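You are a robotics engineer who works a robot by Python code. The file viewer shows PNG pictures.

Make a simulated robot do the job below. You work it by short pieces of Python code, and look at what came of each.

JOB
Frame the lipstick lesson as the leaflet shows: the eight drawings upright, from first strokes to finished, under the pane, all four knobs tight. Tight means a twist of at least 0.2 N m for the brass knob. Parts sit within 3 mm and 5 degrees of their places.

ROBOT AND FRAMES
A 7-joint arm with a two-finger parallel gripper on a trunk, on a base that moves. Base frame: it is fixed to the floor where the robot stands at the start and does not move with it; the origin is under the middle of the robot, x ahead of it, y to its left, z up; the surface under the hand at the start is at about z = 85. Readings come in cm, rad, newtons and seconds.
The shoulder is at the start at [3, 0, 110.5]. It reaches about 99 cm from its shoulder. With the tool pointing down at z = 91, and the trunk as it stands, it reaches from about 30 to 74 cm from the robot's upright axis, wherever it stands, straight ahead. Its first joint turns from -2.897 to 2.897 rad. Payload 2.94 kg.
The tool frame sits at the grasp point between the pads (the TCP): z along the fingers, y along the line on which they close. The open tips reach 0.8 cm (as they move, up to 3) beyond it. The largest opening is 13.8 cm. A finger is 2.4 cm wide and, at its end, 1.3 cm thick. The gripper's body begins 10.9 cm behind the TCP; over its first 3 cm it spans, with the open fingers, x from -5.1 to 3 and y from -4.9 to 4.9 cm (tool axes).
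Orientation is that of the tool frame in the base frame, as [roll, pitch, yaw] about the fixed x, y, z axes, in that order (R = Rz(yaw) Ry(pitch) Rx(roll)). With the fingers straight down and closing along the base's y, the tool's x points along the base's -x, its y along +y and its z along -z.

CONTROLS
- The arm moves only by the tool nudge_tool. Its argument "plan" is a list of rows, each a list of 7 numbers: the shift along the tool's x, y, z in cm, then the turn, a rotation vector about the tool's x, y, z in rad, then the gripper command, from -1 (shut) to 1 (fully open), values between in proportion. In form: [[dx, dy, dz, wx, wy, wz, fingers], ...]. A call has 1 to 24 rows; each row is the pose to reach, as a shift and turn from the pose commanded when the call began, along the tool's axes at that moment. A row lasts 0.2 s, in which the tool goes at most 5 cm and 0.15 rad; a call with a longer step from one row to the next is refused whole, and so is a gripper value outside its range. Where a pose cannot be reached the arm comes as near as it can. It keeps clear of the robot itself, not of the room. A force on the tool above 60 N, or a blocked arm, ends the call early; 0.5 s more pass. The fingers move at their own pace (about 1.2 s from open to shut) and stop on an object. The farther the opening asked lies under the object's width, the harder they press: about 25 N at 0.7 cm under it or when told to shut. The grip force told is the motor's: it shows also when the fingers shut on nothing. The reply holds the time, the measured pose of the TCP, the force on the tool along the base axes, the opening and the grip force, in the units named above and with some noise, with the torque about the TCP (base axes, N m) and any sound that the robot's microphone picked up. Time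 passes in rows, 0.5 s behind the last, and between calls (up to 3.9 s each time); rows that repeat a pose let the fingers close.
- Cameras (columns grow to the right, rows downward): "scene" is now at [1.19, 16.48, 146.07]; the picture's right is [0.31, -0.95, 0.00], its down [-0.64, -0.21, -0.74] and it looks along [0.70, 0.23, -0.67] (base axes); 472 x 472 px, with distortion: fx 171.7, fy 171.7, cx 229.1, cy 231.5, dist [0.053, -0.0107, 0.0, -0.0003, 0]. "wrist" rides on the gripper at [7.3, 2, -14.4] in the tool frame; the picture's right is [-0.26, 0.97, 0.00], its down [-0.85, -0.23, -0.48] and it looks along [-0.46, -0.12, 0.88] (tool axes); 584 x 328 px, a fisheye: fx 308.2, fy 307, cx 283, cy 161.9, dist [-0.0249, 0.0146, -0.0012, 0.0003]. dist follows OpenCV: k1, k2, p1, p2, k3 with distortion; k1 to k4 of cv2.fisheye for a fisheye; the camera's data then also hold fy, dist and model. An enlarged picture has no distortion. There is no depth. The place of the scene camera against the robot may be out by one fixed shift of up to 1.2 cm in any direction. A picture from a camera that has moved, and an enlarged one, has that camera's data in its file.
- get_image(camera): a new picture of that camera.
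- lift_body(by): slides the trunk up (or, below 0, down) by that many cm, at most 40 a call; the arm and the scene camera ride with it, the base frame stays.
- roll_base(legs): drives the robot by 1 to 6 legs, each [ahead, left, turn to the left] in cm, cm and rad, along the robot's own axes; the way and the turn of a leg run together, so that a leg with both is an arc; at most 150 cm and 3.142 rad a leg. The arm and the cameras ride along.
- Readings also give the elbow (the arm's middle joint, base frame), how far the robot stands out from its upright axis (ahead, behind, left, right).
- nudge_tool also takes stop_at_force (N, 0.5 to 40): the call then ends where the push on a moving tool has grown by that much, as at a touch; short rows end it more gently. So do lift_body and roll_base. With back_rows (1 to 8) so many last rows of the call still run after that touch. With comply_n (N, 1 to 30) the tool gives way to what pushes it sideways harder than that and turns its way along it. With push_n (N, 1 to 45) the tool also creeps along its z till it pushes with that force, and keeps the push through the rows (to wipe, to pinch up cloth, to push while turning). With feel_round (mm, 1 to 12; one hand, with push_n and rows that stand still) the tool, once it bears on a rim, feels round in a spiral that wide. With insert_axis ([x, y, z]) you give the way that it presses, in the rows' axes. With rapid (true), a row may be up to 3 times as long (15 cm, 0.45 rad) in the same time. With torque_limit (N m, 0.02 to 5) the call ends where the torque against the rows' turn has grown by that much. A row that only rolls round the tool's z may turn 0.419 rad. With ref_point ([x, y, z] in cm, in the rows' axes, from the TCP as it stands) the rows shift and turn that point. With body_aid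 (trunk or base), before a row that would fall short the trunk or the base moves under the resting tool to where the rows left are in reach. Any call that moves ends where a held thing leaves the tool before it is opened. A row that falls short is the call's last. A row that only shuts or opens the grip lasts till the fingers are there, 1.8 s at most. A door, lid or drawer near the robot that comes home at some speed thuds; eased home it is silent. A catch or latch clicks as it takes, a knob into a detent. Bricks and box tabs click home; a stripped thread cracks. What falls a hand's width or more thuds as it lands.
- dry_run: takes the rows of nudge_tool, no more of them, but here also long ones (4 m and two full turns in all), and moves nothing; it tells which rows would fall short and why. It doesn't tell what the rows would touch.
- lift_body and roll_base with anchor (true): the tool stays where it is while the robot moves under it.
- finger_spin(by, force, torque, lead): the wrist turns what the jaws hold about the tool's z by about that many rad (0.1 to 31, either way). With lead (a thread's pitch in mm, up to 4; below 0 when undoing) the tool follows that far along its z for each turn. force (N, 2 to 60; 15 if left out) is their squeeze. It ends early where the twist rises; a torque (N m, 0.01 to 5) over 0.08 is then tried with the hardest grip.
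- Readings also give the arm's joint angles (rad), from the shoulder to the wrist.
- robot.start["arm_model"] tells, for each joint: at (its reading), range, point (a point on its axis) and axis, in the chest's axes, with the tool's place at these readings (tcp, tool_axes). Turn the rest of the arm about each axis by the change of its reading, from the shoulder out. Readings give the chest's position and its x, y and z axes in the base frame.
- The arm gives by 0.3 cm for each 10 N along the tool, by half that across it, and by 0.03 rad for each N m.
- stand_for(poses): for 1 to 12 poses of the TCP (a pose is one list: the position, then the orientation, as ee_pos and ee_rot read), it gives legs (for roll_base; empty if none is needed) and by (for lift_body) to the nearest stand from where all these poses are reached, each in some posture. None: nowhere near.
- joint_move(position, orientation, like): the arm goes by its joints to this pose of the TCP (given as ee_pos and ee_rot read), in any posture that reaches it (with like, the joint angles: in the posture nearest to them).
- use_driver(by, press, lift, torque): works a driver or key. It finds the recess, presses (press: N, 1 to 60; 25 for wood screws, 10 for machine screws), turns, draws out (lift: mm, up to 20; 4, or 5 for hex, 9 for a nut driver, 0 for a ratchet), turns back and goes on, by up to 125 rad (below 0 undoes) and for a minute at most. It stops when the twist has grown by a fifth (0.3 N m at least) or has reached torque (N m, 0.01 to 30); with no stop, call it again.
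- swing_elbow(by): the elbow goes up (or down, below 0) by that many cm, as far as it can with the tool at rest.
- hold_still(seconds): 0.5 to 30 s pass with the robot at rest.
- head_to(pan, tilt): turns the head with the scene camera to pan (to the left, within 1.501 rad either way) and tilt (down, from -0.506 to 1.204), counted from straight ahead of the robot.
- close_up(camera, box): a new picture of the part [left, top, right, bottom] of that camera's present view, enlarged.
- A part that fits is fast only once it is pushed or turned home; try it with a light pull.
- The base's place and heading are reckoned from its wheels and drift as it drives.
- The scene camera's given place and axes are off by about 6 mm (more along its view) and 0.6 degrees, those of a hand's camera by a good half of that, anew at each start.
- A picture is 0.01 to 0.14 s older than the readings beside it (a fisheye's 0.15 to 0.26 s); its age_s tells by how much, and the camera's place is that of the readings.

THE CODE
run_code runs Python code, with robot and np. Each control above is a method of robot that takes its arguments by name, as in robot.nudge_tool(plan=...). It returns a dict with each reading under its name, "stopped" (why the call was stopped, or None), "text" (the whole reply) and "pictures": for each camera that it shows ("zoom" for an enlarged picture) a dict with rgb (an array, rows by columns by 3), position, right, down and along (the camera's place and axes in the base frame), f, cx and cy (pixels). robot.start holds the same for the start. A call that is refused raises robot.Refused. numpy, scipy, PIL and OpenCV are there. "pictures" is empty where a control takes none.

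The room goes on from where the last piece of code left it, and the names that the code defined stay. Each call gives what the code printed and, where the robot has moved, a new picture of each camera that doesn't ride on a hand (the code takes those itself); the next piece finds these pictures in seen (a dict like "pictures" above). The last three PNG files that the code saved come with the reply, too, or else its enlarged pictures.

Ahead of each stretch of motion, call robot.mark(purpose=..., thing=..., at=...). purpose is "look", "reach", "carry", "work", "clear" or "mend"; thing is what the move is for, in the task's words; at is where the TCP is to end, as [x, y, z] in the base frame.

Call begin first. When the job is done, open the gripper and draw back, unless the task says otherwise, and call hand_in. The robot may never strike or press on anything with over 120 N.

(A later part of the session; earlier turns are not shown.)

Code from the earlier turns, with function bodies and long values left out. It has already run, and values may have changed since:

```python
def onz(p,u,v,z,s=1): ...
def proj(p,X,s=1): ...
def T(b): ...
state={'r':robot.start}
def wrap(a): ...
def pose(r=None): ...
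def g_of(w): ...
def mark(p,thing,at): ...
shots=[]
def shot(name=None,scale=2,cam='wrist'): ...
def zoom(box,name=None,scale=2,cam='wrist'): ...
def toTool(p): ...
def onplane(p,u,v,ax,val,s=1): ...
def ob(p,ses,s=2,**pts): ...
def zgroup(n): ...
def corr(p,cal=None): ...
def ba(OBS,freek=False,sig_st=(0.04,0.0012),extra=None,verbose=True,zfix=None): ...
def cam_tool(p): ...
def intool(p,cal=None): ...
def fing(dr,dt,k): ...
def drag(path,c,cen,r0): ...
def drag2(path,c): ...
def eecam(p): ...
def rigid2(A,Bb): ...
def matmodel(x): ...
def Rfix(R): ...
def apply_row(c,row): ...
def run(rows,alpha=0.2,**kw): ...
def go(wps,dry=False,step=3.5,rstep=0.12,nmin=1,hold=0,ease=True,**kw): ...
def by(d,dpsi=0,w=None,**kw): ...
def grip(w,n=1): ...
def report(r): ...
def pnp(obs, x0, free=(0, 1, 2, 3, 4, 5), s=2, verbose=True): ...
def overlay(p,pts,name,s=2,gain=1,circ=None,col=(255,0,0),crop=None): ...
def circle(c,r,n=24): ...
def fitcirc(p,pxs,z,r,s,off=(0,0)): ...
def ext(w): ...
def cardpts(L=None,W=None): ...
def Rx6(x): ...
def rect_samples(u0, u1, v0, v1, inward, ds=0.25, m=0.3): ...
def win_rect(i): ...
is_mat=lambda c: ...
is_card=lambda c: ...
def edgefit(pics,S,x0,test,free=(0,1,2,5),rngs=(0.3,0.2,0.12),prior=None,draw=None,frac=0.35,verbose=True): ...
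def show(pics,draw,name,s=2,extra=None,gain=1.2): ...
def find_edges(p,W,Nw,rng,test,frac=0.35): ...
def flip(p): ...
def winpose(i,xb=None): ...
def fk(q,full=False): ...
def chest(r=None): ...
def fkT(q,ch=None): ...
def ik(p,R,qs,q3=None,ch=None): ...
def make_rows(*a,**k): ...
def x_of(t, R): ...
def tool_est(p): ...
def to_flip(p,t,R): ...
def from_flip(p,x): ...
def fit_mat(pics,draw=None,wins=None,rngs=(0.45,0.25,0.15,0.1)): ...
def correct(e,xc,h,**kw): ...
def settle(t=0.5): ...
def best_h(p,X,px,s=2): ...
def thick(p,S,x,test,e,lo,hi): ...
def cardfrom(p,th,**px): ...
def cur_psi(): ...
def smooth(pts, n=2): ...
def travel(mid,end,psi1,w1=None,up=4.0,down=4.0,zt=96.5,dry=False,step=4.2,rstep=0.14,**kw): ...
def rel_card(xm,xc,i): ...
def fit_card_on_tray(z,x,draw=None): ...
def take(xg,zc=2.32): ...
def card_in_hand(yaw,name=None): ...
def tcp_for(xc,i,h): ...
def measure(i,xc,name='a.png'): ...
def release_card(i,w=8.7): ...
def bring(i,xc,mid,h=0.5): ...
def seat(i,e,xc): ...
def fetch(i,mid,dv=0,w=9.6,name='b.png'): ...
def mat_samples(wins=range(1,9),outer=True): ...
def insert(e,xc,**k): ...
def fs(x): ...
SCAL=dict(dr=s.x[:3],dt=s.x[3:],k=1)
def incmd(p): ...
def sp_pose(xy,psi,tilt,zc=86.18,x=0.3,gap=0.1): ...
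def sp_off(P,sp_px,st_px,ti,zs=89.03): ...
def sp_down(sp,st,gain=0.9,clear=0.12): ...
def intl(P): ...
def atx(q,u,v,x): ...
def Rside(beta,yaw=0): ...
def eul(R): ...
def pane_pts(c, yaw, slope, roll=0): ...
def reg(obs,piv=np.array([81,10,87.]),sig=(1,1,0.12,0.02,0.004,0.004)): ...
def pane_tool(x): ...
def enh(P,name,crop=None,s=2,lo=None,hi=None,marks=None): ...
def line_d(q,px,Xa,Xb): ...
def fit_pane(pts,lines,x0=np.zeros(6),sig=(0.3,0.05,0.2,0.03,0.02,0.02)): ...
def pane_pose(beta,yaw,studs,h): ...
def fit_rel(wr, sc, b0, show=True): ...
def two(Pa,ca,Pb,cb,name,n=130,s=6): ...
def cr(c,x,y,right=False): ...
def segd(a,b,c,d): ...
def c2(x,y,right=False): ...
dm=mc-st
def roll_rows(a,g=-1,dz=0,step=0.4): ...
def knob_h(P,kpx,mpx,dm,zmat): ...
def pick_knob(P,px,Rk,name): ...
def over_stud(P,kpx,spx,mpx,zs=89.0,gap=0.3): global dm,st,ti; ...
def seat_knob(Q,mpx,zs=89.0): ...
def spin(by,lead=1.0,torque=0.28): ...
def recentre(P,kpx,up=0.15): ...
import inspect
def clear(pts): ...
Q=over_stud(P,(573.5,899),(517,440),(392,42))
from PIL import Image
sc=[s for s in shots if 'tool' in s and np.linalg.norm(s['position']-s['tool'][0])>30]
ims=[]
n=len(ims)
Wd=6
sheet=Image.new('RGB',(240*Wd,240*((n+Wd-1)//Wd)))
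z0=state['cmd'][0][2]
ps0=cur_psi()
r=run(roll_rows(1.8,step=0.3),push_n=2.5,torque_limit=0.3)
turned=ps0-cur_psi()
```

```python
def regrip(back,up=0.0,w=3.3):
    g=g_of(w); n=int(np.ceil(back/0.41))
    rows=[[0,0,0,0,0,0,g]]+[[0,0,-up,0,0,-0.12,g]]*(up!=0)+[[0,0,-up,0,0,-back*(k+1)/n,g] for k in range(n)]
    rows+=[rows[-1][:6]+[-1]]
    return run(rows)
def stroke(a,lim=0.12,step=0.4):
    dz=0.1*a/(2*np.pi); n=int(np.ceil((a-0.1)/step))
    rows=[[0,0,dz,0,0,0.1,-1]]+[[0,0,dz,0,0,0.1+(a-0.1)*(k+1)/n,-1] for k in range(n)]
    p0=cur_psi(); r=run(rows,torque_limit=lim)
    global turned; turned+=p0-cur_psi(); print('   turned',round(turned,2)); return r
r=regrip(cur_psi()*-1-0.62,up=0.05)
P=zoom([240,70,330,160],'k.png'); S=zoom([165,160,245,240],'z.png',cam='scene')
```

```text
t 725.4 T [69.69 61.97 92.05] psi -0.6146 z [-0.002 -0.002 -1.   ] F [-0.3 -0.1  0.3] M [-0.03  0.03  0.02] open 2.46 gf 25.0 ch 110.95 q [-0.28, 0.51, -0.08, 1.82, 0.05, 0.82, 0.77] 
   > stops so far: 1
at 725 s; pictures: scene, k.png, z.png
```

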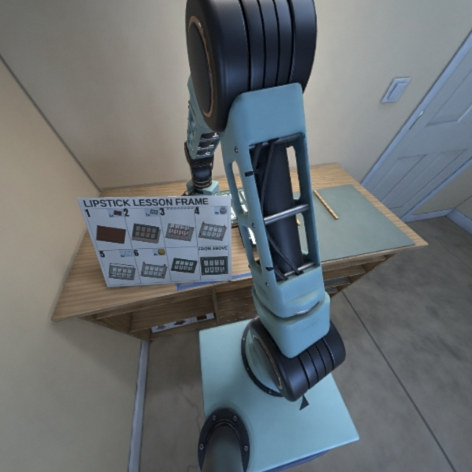

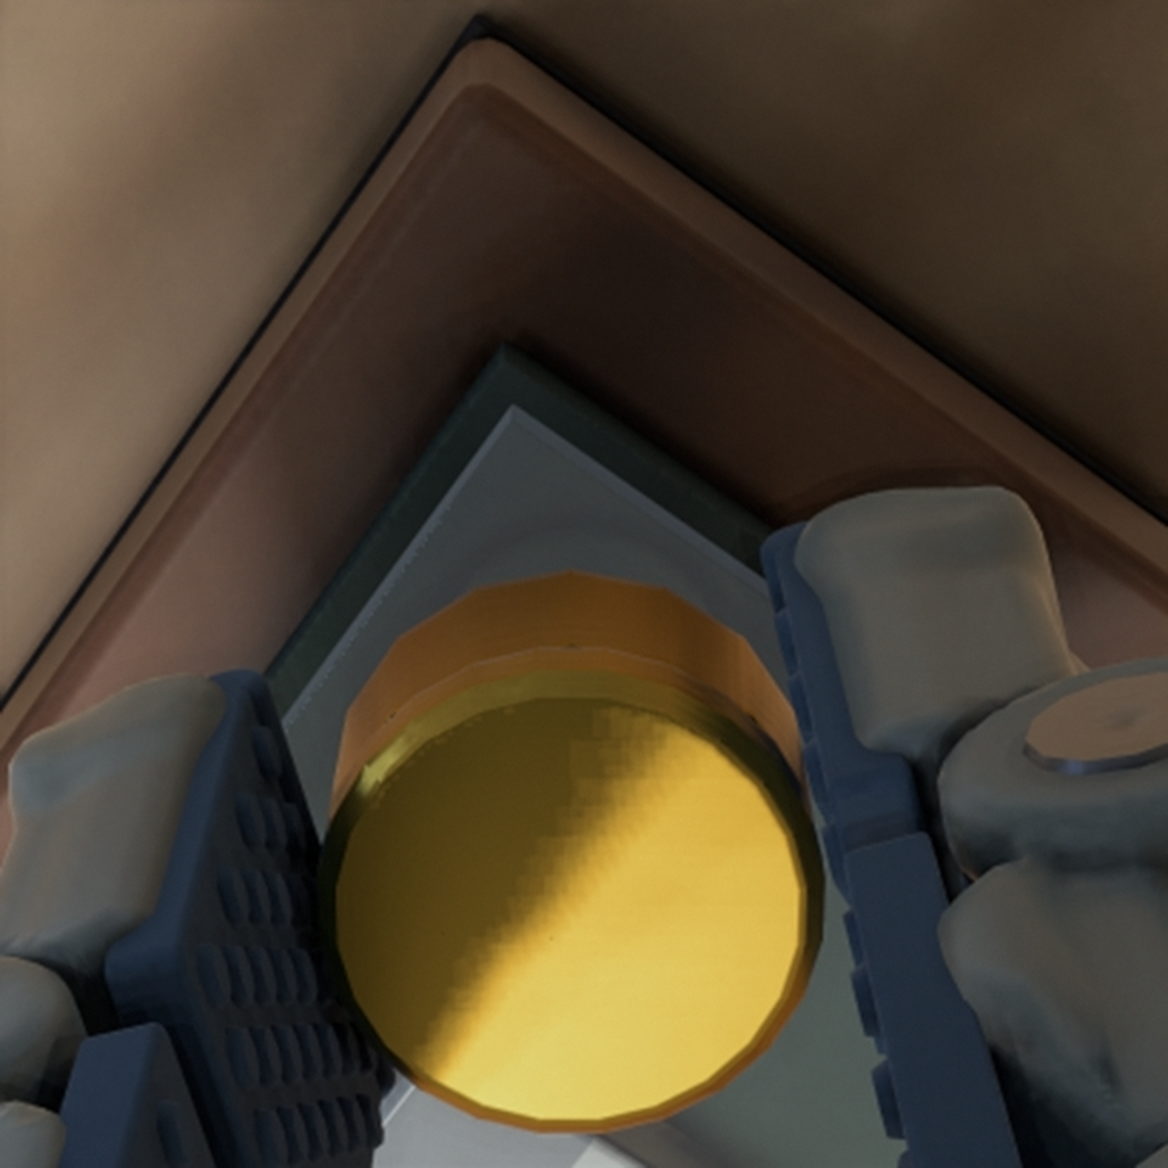

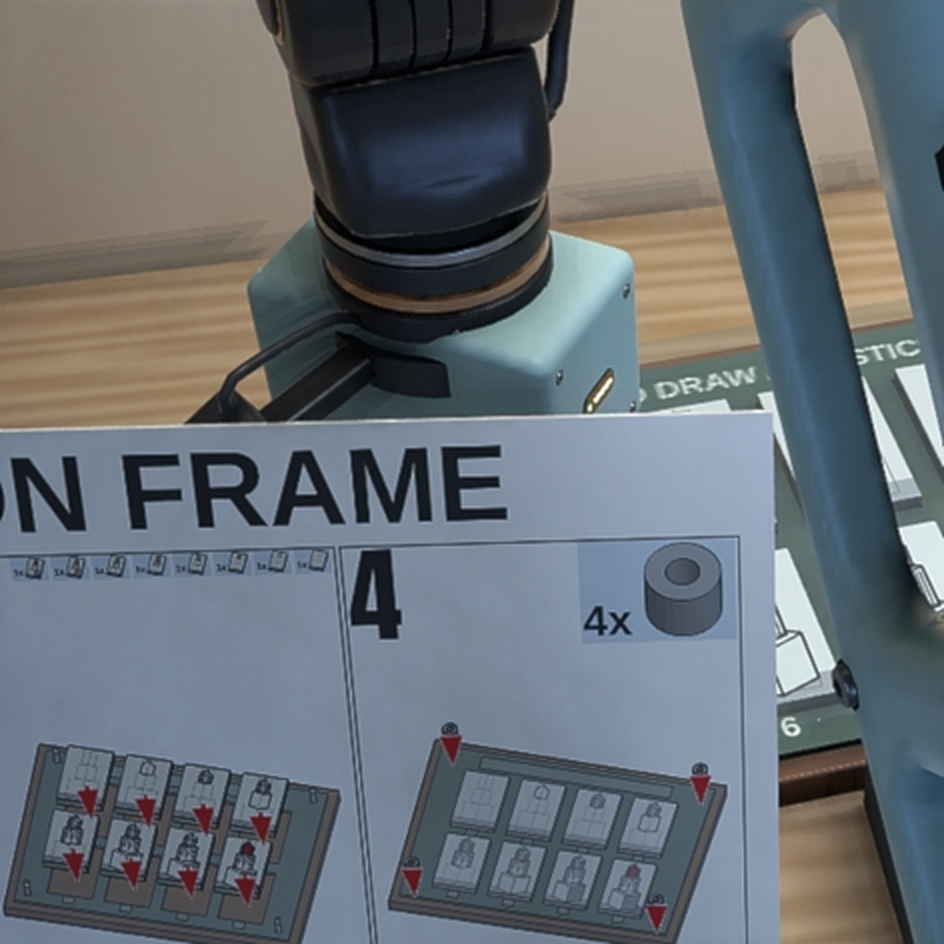

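```python
knob_h(P,(571,909),(506,345),dm*[1,1,0],86.6)
for k in range(4):
    r=stroke(2.1)
    if r['stopped']: break
    r=regrip(-cur_psi()-0.62)
    if r['stopped']: break
P=zoom([240,70,330,160],'k.png')
```

```text
axis [69.77 61.86 86.6 ] top z 90.07 miss [-0. -0.] gap over pane 0.57
t 727.1 T [69.71 61.98 92.07] psi -2.7166 z [ 0.002  0.002 -1.   ] F [ 2.5 -2.4  0. ] M [ 0.02  0.   -0.01] open 2.46 gf 24.6 ch 110.95 q [-0.65, 0.57, -0.57, 1.82, 0.4, 0.86, 2.6] 
   > stops so far: 1
   turned 3.91
t 729.8 T [69.72 61.84 91.87] psi -0.6106 z [-0.002 -0.003 -1.   ] F [-0.1 -0.7  0.2] M [-0.02 -0.02  0.01] open 2.46 gf 25.0 ch 110.94 q [-0.28, 0.51, -0.09, 1.82, 0.05, 0.82, 0.77] 
   > stops so far: 1
t 731.4 T [69.77 61.82 91.84] psi -2.7176 z [ 0.001  0.002 -1.   ] F [ 2.9 -1.5 -0.1] M [-0.02 -0.06  0.01] open 2.46 gf 24.9 ch 110.95 q [-0.65, 0.58, -0.57, 1.82, 0.4, 0.86, 2.59] 
   > stops so far: 1
   turned 6.01
t 734.2 T [69.71 61.85 91.84] psi -0.6166 z [-0.003 -0.005 -1.   ] F [-0.3 -0.3  1.3] M [-0.02 -0.    0.01] open 2.46 gf 24.9 ch 110.94 q [-0.28, 0.51, -0.09, 1.82, 0.06, 0.82, 0.77] 
   > stops so far: 1
t 735.8 T [69.58 61.84 91.74] psi -2.7186 z [ 0.003  0.003 -1.   ] F [ 2.2 -0.9  0. ] M [ 0.02 -0.08  0.03] open 2.46 gf 24.7 ch 110.95 q [-0.65, 0.58, -0.58, 1.82, 0.41, 0.86, 2.59] 
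   > stops so far: 1
   turned 8.11
t 738.6 T [69.69 61.89 91.83] psi -0.6166 z [-0.004 -0.003 -1.   ] F [-0.8 -0.2  0.6] M [-0.03 -0.    0.  ] open 2.46 gf 24.3 ch 110.94 q [-0.28, 0.51, -0.1, 1.82, 0.06, 0.82, 0.77] 
   > stops so far: 1
t 740.3 T [69.66 61.95 91.88] psi -2.7256 z [ 0.001 -0.    -1.   ] F [ 2.2 -0.5 -0.2] M [0.11 0.03 0.  ] open 2.46 gf 24.5 ch 110.95 q [-0.66, 0.58, -0.58, 1.82, 0.41, 0.86, 2.6] 
   > stops so far: 1
   turned 10.21
t 743.0 T [69.69 61.89 91.75] psi -0.6116 z [-0.003 -0.005 -1.   ] F [-0.  -0.7  0.1] M [0.   0.   0.03] open 2.46 gf 24.9 ch 110.95 q [-0.29, 0.51, -0.1, 1.82, 0.06, 0.82, 0.76] 
   > stops so far: 1
at 743 s; pictures: scene, k.png
```

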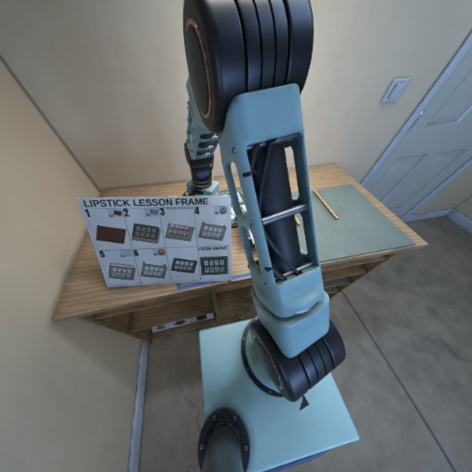

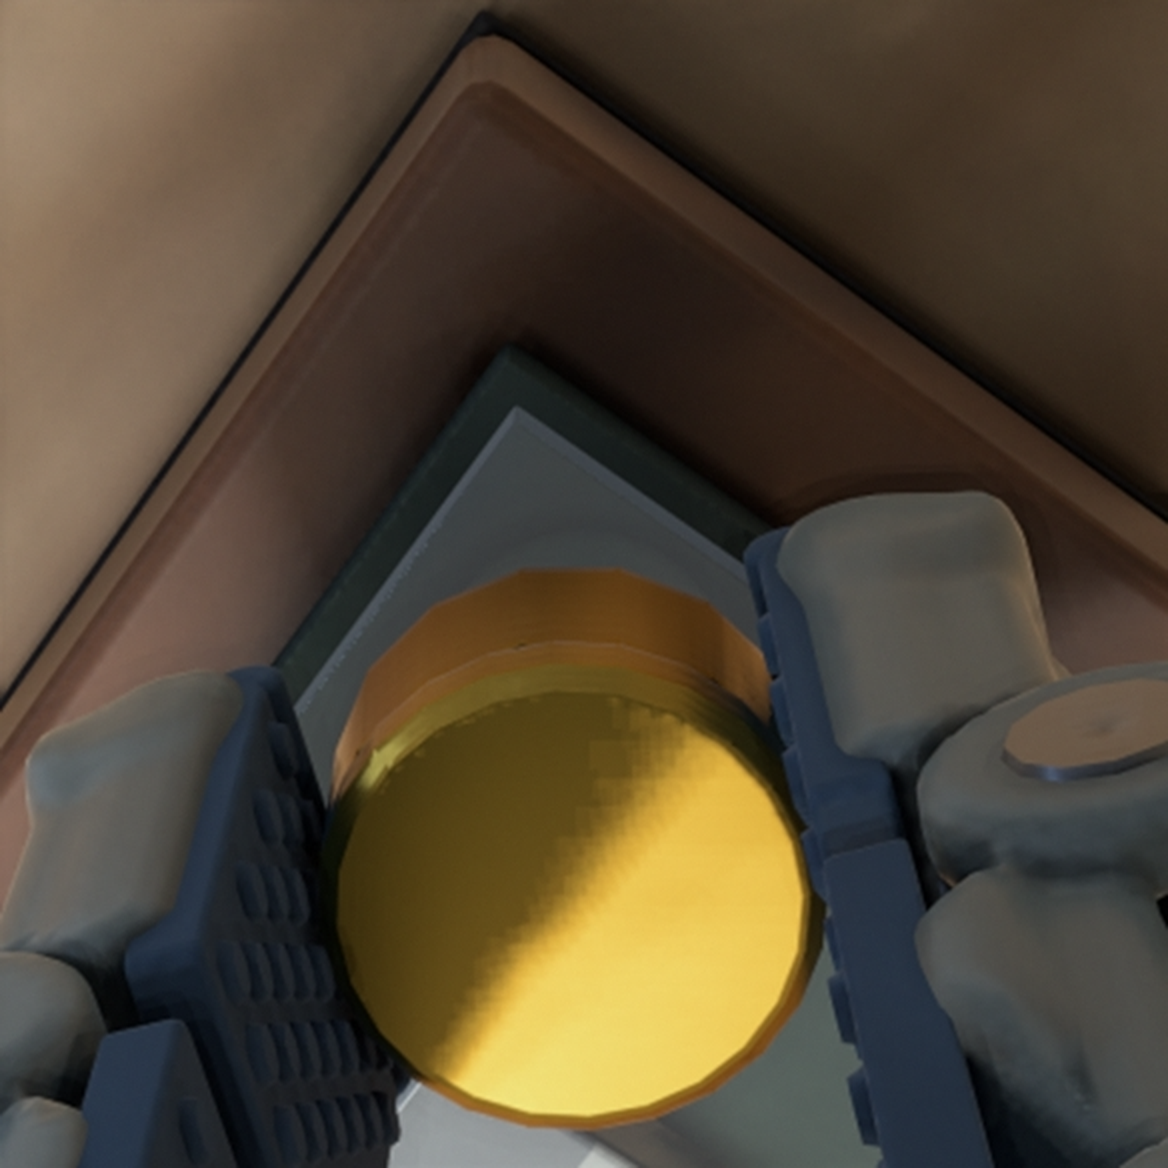

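```python
knob_h(P,(573,904),(510,346),dm*[1,1,0],86.6)
t_,R_=state['cmd']; kt=onz(incmd(P),573,904,t_[2]-2.07,2); e=kt-t_; e[2]=0; print(e,R_.T@e)
def regrip(back,up=0.0,w=3.3,shift=None):
    g=g_of(w); n=int(np.ceil(back/0.41)); s=np.array([0,0,-up],float)
    if shift is not None: s=s+state['cmd'][1].T@shift
    s=[float(v) for v in s]; mv=np.linalg.norm(s)>0
    rows=[[0,0,0,0,0,0,g]]+[s+[0,0,-0.12,g]]*int(mv)+[s+[0,0,-back*(k+1)/n,g] for k in range(n)]
    rows+=[rows[-1][:6]+[-1]]
    return run(rows)
for k in range(6):
    r=stroke(2.1)
    if r['stopped']: break
    r=regrip(-cur_psi()-0.62,shift=0.8*e if k==0 else None)
    if r['stopped']: break
P=zoom([240,70,330,160],'k.png')
```

```text
axis [69.75 61.89 86.6 ] top z 89.92 miss [-0.01 -0.01] gap over pane 0.42
[ 0.061 -0.059  0.   ] [-0.084 -0.012 -0.   ]
t 744.6 T [69.73 61.87 91.72] psi -2.7186 z [ 0.001  0.005 -1.   ] F [ 2.1 -0.9  0.6] M [ 0.03 -0.08 -0.01] open 2.46 gf 25.5 ch 110.95 q [-0.66, 0.58, -0.58, 1.82, 0.42, 0.86, 2.59] 
   > stops so far: 1
   turned 12.31
t 747.6 T [69.72 61.85 91.74] psi -0.6116 z [ 0.     0.004 -1.   ] F [ 0.9 -1.5 -0.9] M [ 0.05 -0.02  0.05] open 2.44 gf 24.9 ch 110.94 q [-0.28, 0.51, -0.1, 1.82, 0.07, 0.81, 0.76] 
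   > stops so far: 1
t 749.2 T [69.68 61.86 91.71] psi -2.7176 z [ 0.002  0.001 -1.   ] F [-2.2  0.1  0.1] M [-0.06  0.02  0.  ] open 2.44 gf 24.7 ch 110.95 q [-0.64, 0.58, -0.56, 1.82, 0.4, 0.86, 2.6] 
   > stops so far: 1
   turned 14.41
t 752.0 T [69.7  61.88 91.74] psi -0.6176 z [ 0.001 -0.004 -1.   ] F [ 1.2 -0.8 -0.1] M [ 0.02 -0.02  0.  ] open 2.5 gf 25.2 ch 110.95 q [-0.28, 0.51, -0.08, 1.82, 0.05, 0.81, 0.78] 
   > stops so far: 1
t 753.7 T [69.72 61.87 91.71] psi -2.7186 z [-0.002 -0.001 -1.   ] F [-0.4 -0.3  1.7] M [-0.01 -0.03 -0.03] open 2.5 gf 25.0 ch 110.95 q [-0.65, 0.58, -0.57, 1.82, 0.4, 0.86, 2.6] 
   > stops so far: 1
   turned 16.51
t 756.6 T [69.73 61.85 91.7 ] psi -0.6226 z [ 0.002  0.003 -1.   ] F [-0.1  0.3  0.9] M [-0.03  0.02 -0.01] open 2.5 gf 24.5 ch 110.95 q [-0.27, 0.51, -0.09, 1.82, 0.06, 0.81, 0.77] 
   > stops so far: 1
t 758.3 T [69.62 61.9  91.73] psi -2.7156 z [ 0.001 -0.    -1.   ] F [-2.3 -0.2 -0.5] M [-0.01 -0.02  0.04] open 2.5 gf 25.0 ch 110.95 q [-0.65, 0.58, -0.57, 1.83, 0.4, 0.85, 2.59] 
   > stops so far: 1
   turned 18.61
t 761.0 T [69.66 61.91 91.72] psi -0.6116 z [ 0.001 -0.002 -1.   ] F [-0.   0.3  0.2] M [ 0.03 -0.03  0.03] open 2.44 gf 24.8 ch 110.95 q [-0.28, 0.51, -0.09, 1.82, 0.06, 0.81, 0.77] 
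   > stops so far: 1
t 762.8 T [69.65 61.91 91.69] psi -2.7206 z [-0.001  0.    -1.   ] F [ 0.2 -0.3 -0.4] M [-0.01  0.01  0.02] open 2.44 gf 25.0 ch 110.95 q [-0.65, 0.58, -0.58, 1.82, 0.41, 0.86, 2.59] 
   > stops so far: 1
   turned 20.71
t 765.3 T [69.65 61.89 91.73] psi -0.6116 z [ 0.001  0.003 -1.   ] F [ 0.4 -0.3  0.5] M [-0.03 -0.04  0.01] open 2.53 gf 24.9 ch 110.95 q [-0.28, 0.51, -0.09, 1.82, 0.07, 0.81, 0.76] 
   > stops so far: 1
t 766.9 T [69.63 61.9  91.7 ] psi -2.7186 z [ 0.003  0.002 -1.   ] F [0.1 1.  0.8] M [-0.    0.02  0.04] open 2.53 gf 25.0 ch 110.95 q [-0.66, 0.58, -0.58, 1.83, 0.41, 0.85, 2.59] 
   > stops so far: 1
   turned 22.81
t 769.7 T [69.64 61.89 91.61] psi -0.6186 z [-0.005  0.002 -1.   ] F [-0.2 -0.3 -0.1] M [ 0.01 -0.01  0.02] open 2.45 gf 24.8 ch 110.95 q [-0.28, 0.52, -0.1, 1.82, 0.07, 0.82, 0.77] 
   > stops so far: 1
at 770 s; pictures: scene, k.png
```

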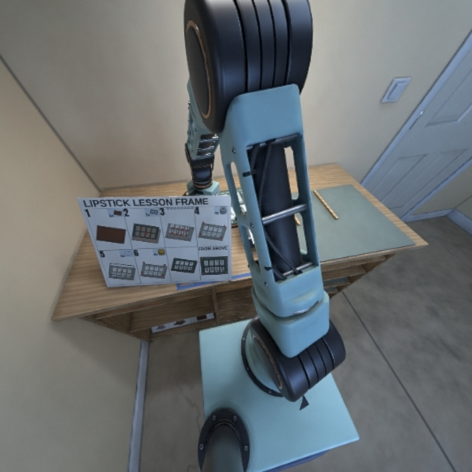

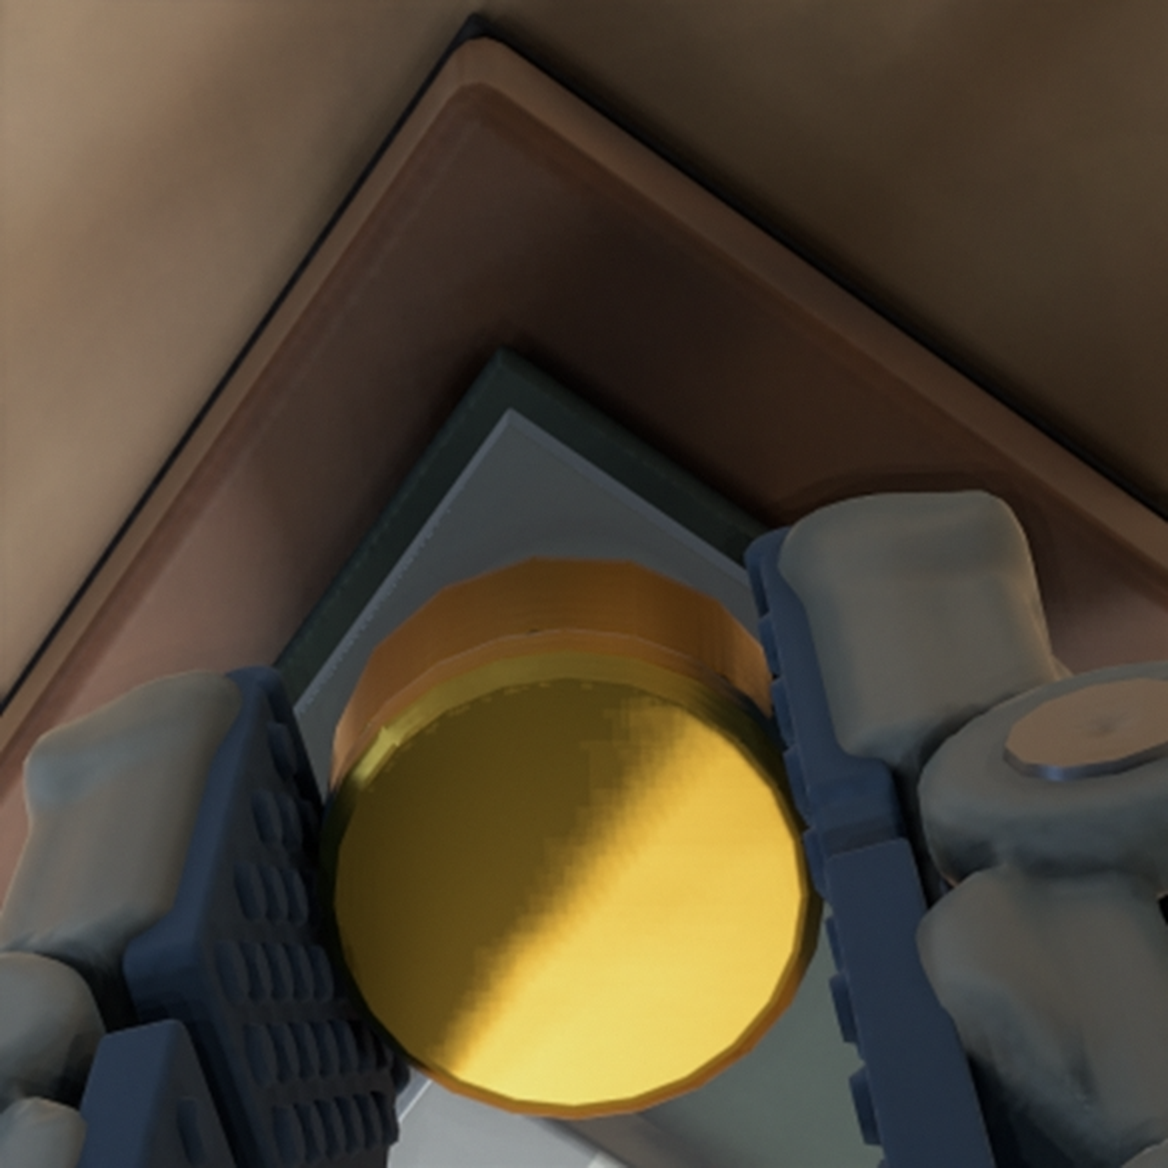

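```python
knob_h(P,(570,891),(502,349),dm*[1,1,0],86.6)
r=stroke(2.1,step=0.34)
if not r['stopped']:
    r=regrip(-cur_psi()-0.62)
    r=stroke(2.1,lim=0.12,step=0.12)
print(r['stopped'])
```

```text
axis [69.71 61.87 86.6 ] top z 89.64 miss [0.01 0.01] gap over pane 0.14
t 771.6 T [69.6  61.88 91.58] psi -2.7216 z [-0.002  0.004 -1.   ] F [-1.  -0.2  0.2] M [-0.03  0.02  0.04] open 2.45 gf 24.3 ch 110.89 q [-0.64, 0.58, -0.56, 1.82, 0.4, 0.86, 2.6] 
   > stops so far: 1
   turned 24.91
t 774.1 T [69.63 61.9  91.61] psi -0.6206 z [-0.002 -0.002 -1.   ] F [-0.5 -1.5  0. ] M [0.02 0.05 0.02] open 2.45 gf 24.8 ch 110.89 q [-0.27, 0.51, -0.08, 1.82, 0.05, 0.81, 0.78] 
   > stops so far: 1
t 775.3 T [69.61 61.91 91.6 ] psi -0.8886 z [-0.002 -0.002 -1.   ] F [-1.   1.3 -0.4] M [-0.02  0.01 -0.16] open 2.45 gf 25.1 ch 110.89 q [-0.32, 0.52, -0.14, 1.82, 0.09, 0.81, 1.01] STOP
   > stops so far: 1
   > stopped in row 4: the torque grew by the amount asked; the commanded pose is now the measured one
   turned 25.17
stopped in row 4: the torque grew by the amount asked; the commanded pose is now the measured one
at 775 s; pictures: scene
```

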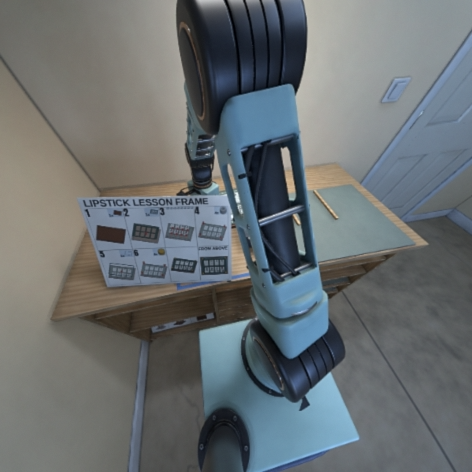

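```python
r=settle(); report(r); print(r['text'])
P=zoom([240,70,330,160],'k.png')
```

```text
t 775.8 T [69.61 61.91 91.6 ] psi -0.8866 z [-0.002 -0.002 -1.   ] F [-0.1 -0.1  0.9] M [ 0.03 -0.03 -0.15] open 2.45 gf 24.9 ch 110.89 q [-0.32, 0.52, -0.14, 1.82, 0.09, 0.81, 1.01] 
   > mean force: [-0.24, -0.04, -0.12]
   > stops so far: 1
time_s: 775.8
ee_pos: [47.09, 80.38, 91.6]
ee_rot: [-3.139, 0.0, 2.569]
ft_force: [-0.1, -0.1, 0.9]
mean force: [-0.24, -0.04, -0.12]
ft_torque: [0.04, -0.02, -0.15]
opening: 2.45
gripper_force: 24.9
joint angles: [-0.319, 0.517, -0.141, 1.82, 0.094, 0.813, 1.009]
elbow: [22.12, 68.52, 140.71]
trunk travel left (down, up): [-32.9, 12.5]
robot x, y, heading: [2.56, 55.78, 0.305]
stands out: [55.8, 28.3, 28.3, 28.3]
chest position: [2.26, 55.71, 110.89]
chest axes: [[0.9529, 0.3033, 0.0], [-0.3033, 0.9529, 0.0], [-0.0001, 0.0, 1.0]]
head pan, tilt: [-0.199, 0.899]
stops so far: 1
at 776 s; pictures: scene, k.png
```

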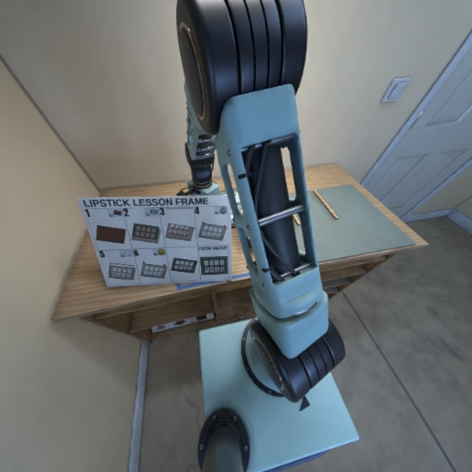

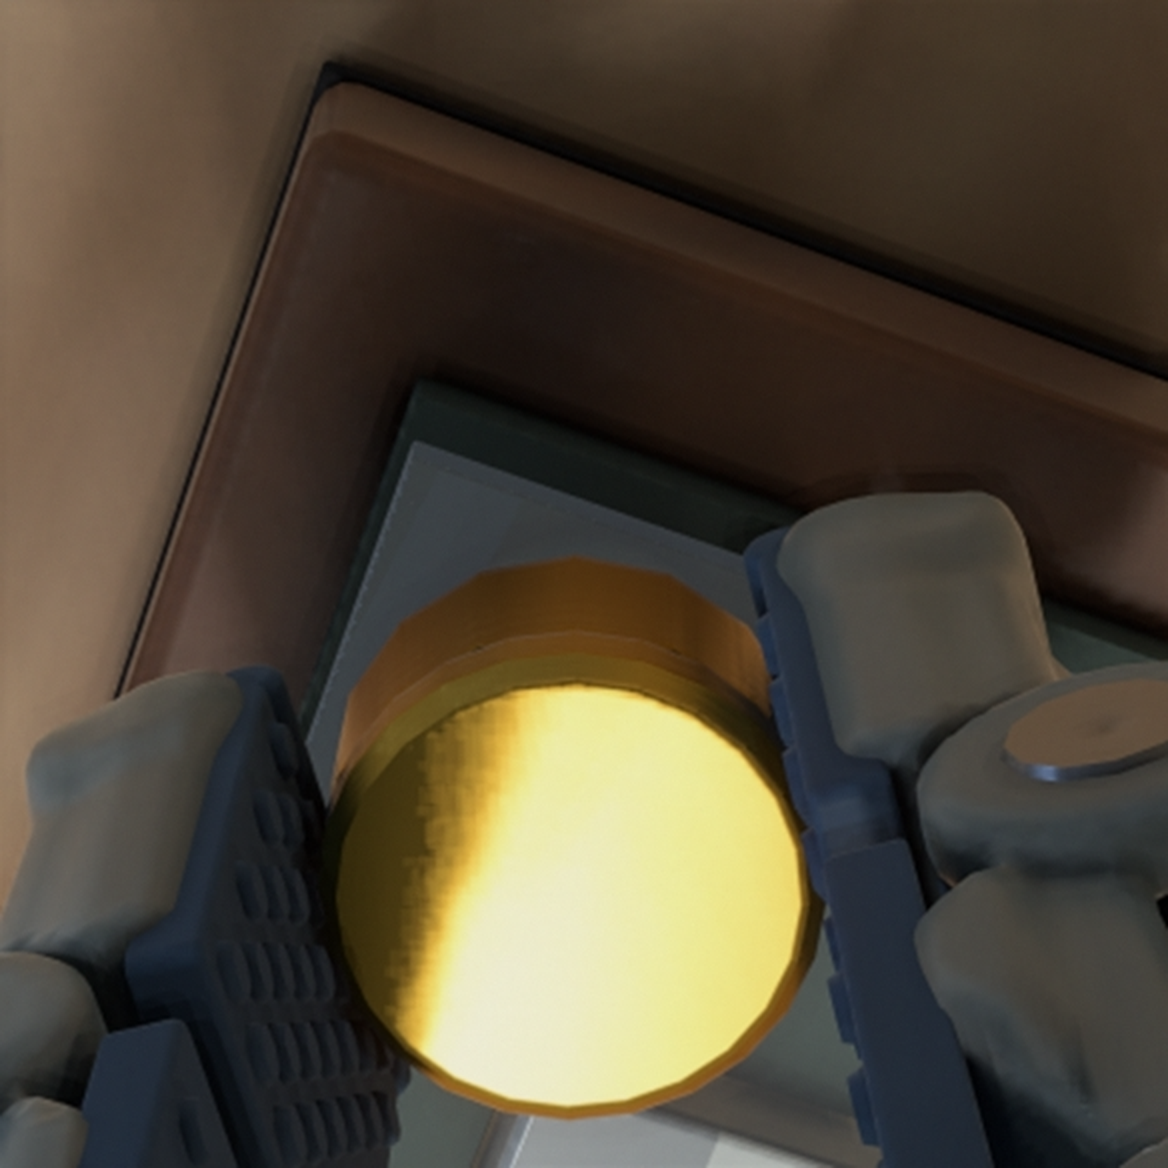

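```python
knob_h(P,(572,895),(416,380),dm*[1,1,0],86.6)
p0=cur_psi()
r=run(roll_rows(0.08,step=0.02)); turned+=p0-cur_psi(); print(r['ft_torque'],turned)
```

```text
axis [69.61 61.88 86.6 ] top z 89.63 miss [0.02 0.01] gap over pane 0.13
t 776.9 T [69.62 61.91 91.6 ] psi -0.9536 z [-0.002 -0.002 -1.   ] F [ 0.2 -1.5 -0.4] M [-0.03  0.01  0.24] open 2.45 gf 25.1 ch 110.89 q [-0.33, 0.52, -0.16, 1.82, 0.11, 0.81, 1.07] 
   > stops so far: 1
[-0.03, 0.0, 0.24] 25.25387586699632
at 777 s; pictures: scene
```

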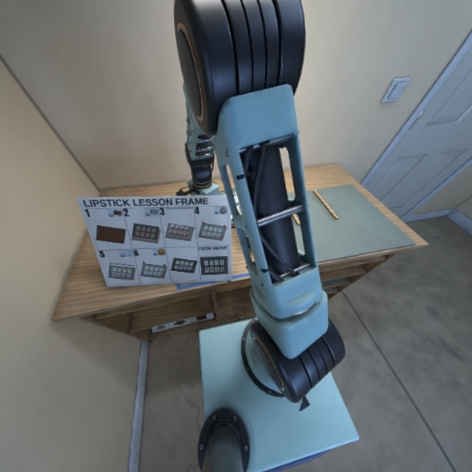

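```python
r=run(roll_rows(0.018,step=0.006)); print(r['ft_torque'])
r=settle(); print(r['ft_torque'],r.get('sound'))
```

```text
t 777.7 T [69.62 61.91 91.6 ] psi -0.9656 z [-0.002 -0.002 -1.   ] F [-0.4 -0.4 -0.4] M [0.01 0.01 0.21] open 2.45 gf 24.1 ch 110.89 q [-0.33, 0.52, -0.16, 1.82, 0.11, 0.81, 1.08] 
   > stops so far: 1
[0.01, 0.01, 0.21]
[0.02, 0.05, 0.18] None
at 778 s; pictures: scene
```

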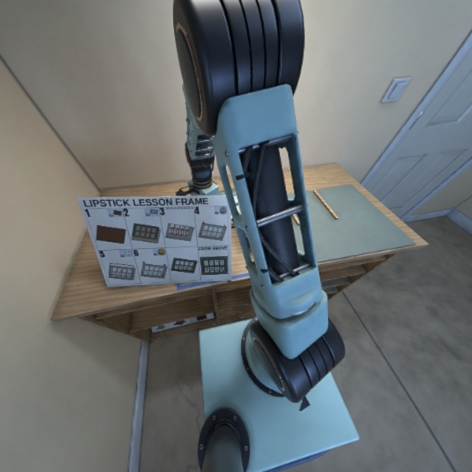

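```python
P0=P
P=zoom([240,70,330,160],'k.png')
print(cur_psi())
```

```text
-0.9848305813649602
at 778 s; pictures: k.png
```

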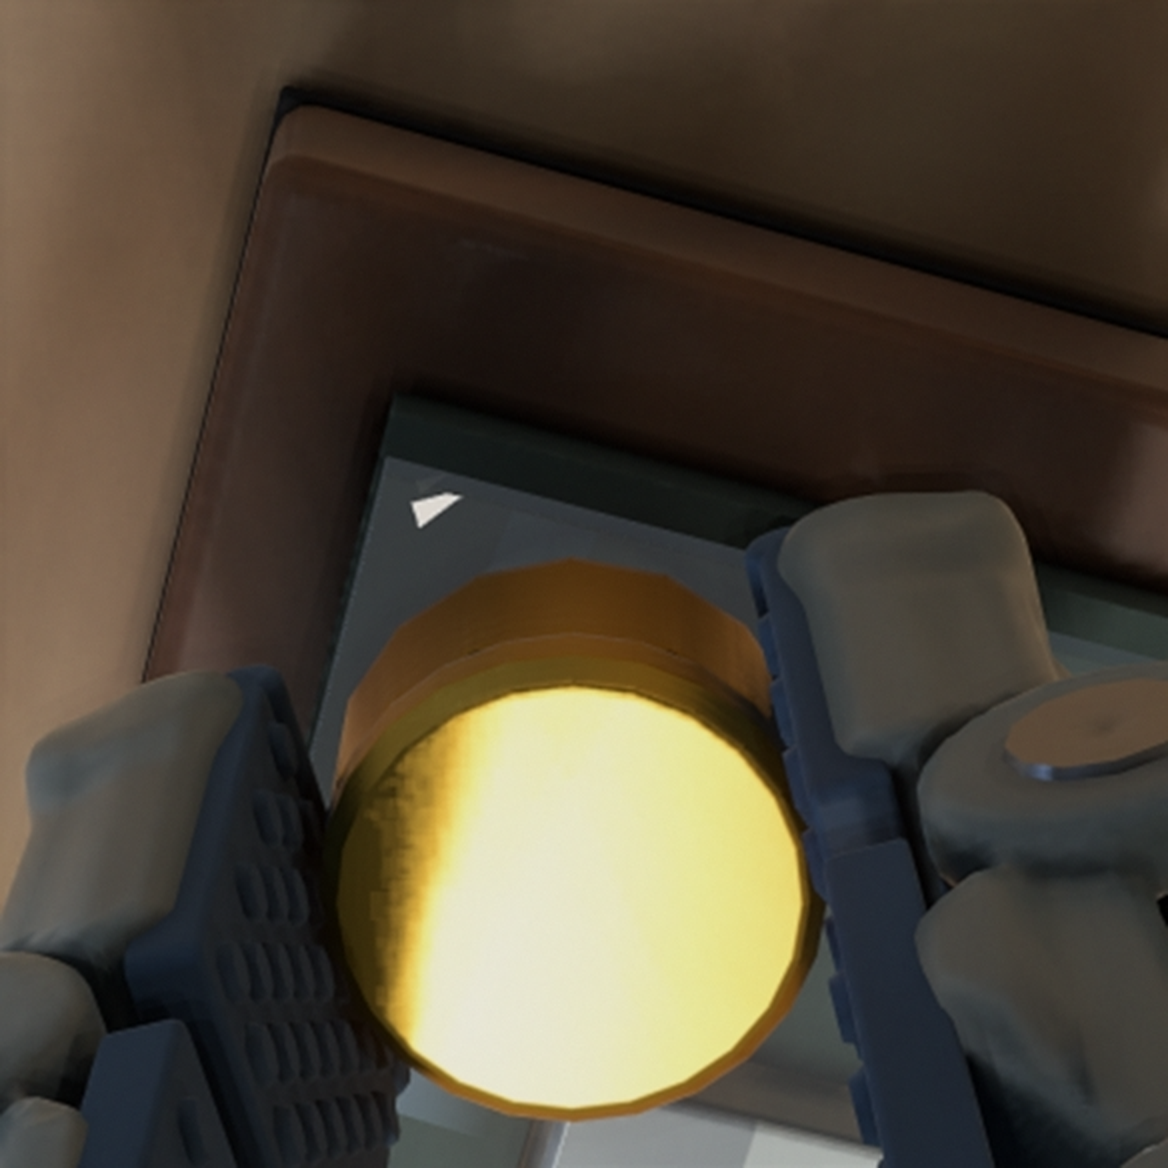

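```python
r=run(roll_rows(0.14,step=0.02)); print(r['ft_torque'])
r=settle(); print(r['ft_torque'],r.get('sound'))
P=zoom([240,70,330,160],'k.png')
```

```text
t 779.9 T [69.61 61.91 91.6 ] psi -1.1006 z [-0.001 -0.    -1.   ] F [-0.5 -1.1  0.1] M [ 0.02 -0.03  0.26] open 2.45 gf 25.2 ch 110.89 q [-0.36, 0.52, -0.19, 1.82, 0.13, 0.82, 1.2] 
   > stops so far: 1
[0.03, -0.02, 0.26]
[0.03, -0.01, 0.2] None
at 780 s; pictures: scene, k.png
```

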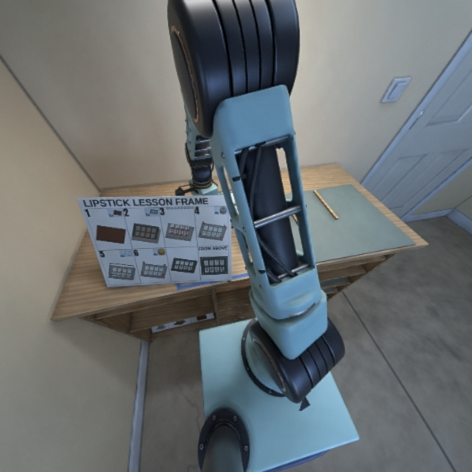

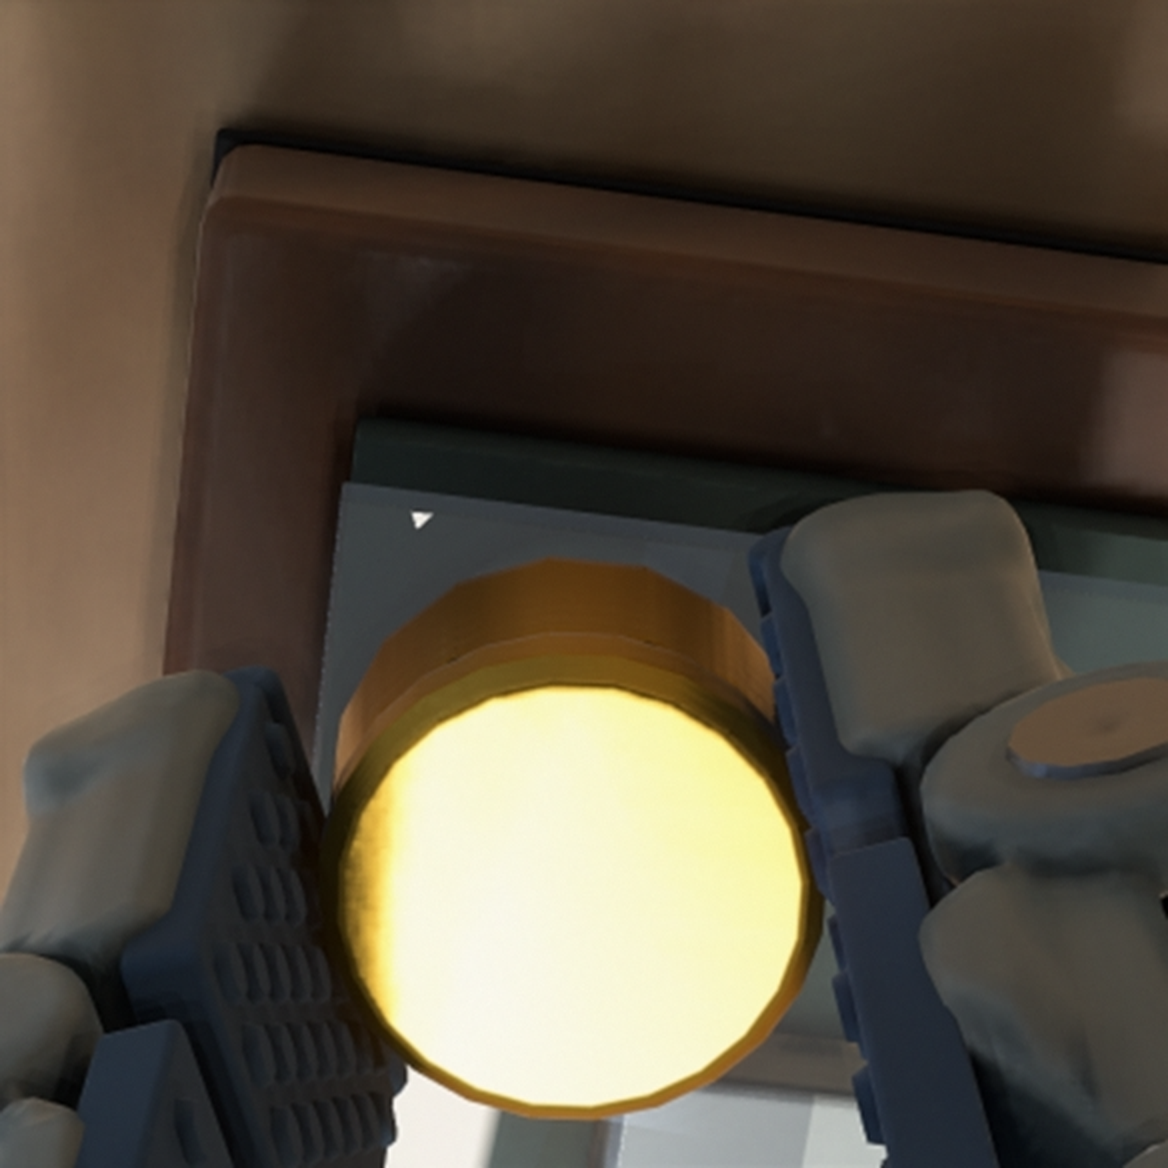

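```python
p0=cur_psi()
r=run(roll_rows(0.55,step=0.025),torque_limit=0.09); print(r['ft_torque'],r['stopped'],p0-cur_psi())
P=zoom([240,70,330,160],'k.png')
```

```text
t 785.9 T [69.62 61.92 91.58] psi -1.6566 z [ 0.001  0.003 -1.   ] F [-0.   0.3  0.2] M [ 0.03 -0.01  0.18] open 2.45 gf 24.8 ch 110.89 q [-0.46, 0.53, -0.32, 1.82, 0.22, 0.82, 1.68] 
   > stops so far: 1
[0.03, 0.0, 0.18] None 0.5491492847343049
at 786 s; pictures: scene, k.png
```

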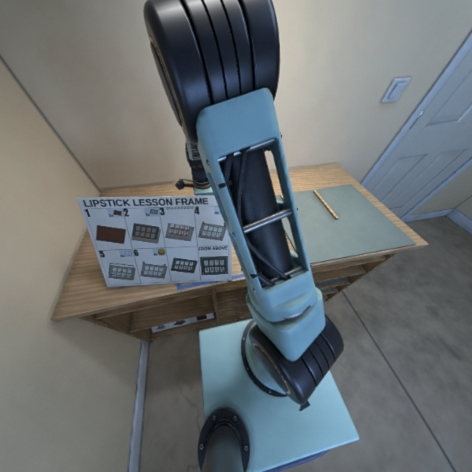

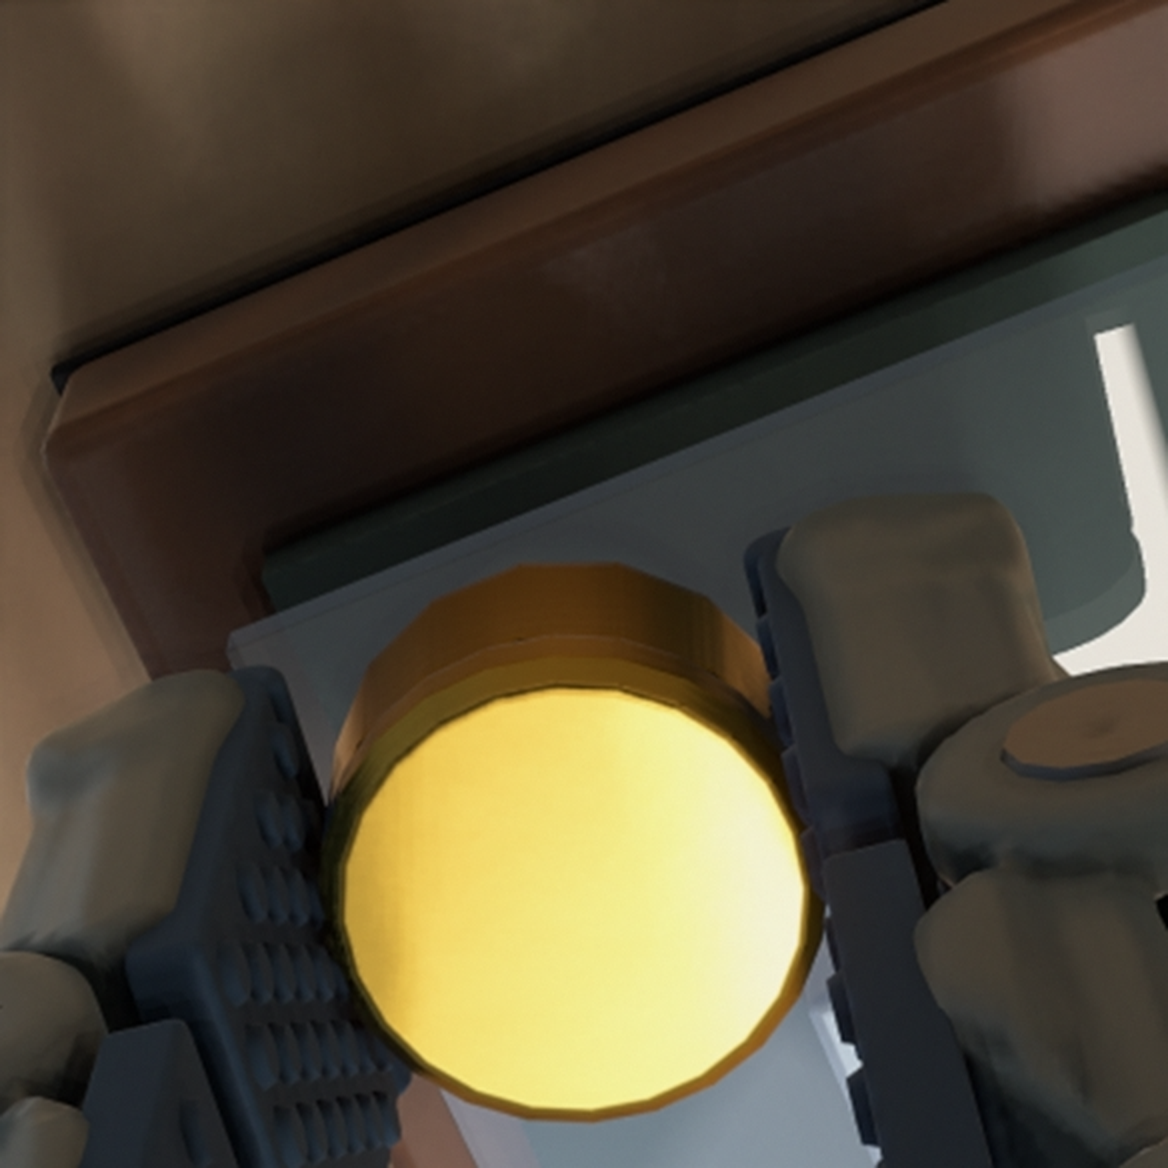

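```python
t_,R_=state['cmd']; ps=cur_psi(); kt=onz(incmd(P),572,897,t_[2]-2.07,2); print(kt,t_,ps)
K=np.array([kt[0],kt[1],t_[2]+0.03])
mark('mend','brass knob',K)
g=g_of(3.8)
def row_to(p,psi,c=state['cmd'],ps0=ps): return [float(v) for v in c[1].T@(np.array(p)-c[0])]+[0,0,float(ps0-psi),g]
off=K+[4.5,-0.5,2.8]
rows=[row_to(t_,ps),row_to(t_+[0,0,1.0],ps+0.1),row_to(t_+[0,0,2.2],ps+0.24),row_to(K+[1.5,-0.2,2.7],ps+0.38),row_to(K+[3.3,-0.4,2.8],ps+0.52),row_to(off,ps+0.66)]
for a in np.linspace(ps+0.66,2.05,9)[1:]: rows.append(row_to(off,a))
rows+=[row_to(K+[3.3,-0.4,2.8],2.19),row_to(K+[1.5,-0.2,2.8],2.33),row_to(K+[0.3,0,2.7],2.47),row_to(K+[0,0,2.4],2.6)]
print(len(rows),robot.dry_run(plan=rows)['text'])
```

```text
[69.608 61.839 89.539] [69.626 61.893 91.609] -1.6727683568611609
18 every row is in reach
at 786 s; pictures: scene
```

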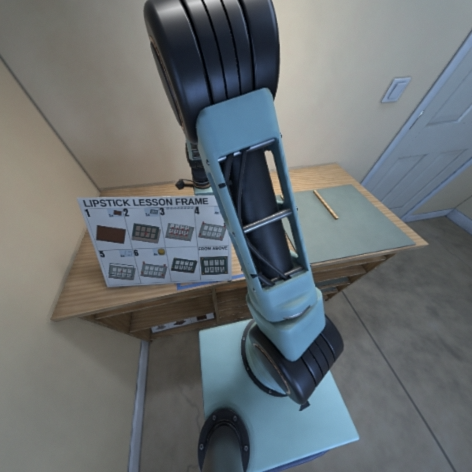

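```python
r=run(rows); settle()
P=zoom([230,50,350,170],'k.png')
```

```text
t 790.4 T [69.61 61.89 94.02] psi 2.6096 z [-0.003  0.001 -1.   ] F [-0.1  0.9 -0.5] M [ 0.02 -0.04  0.01] open 3.73 gf 0.1 ch 110.89 q [0.29, 0.55, 0.64, 1.8, -0.41, 0.92, -2.08] 
   > stops so far: 1
at 791 s; pictures: scene, k.png
```

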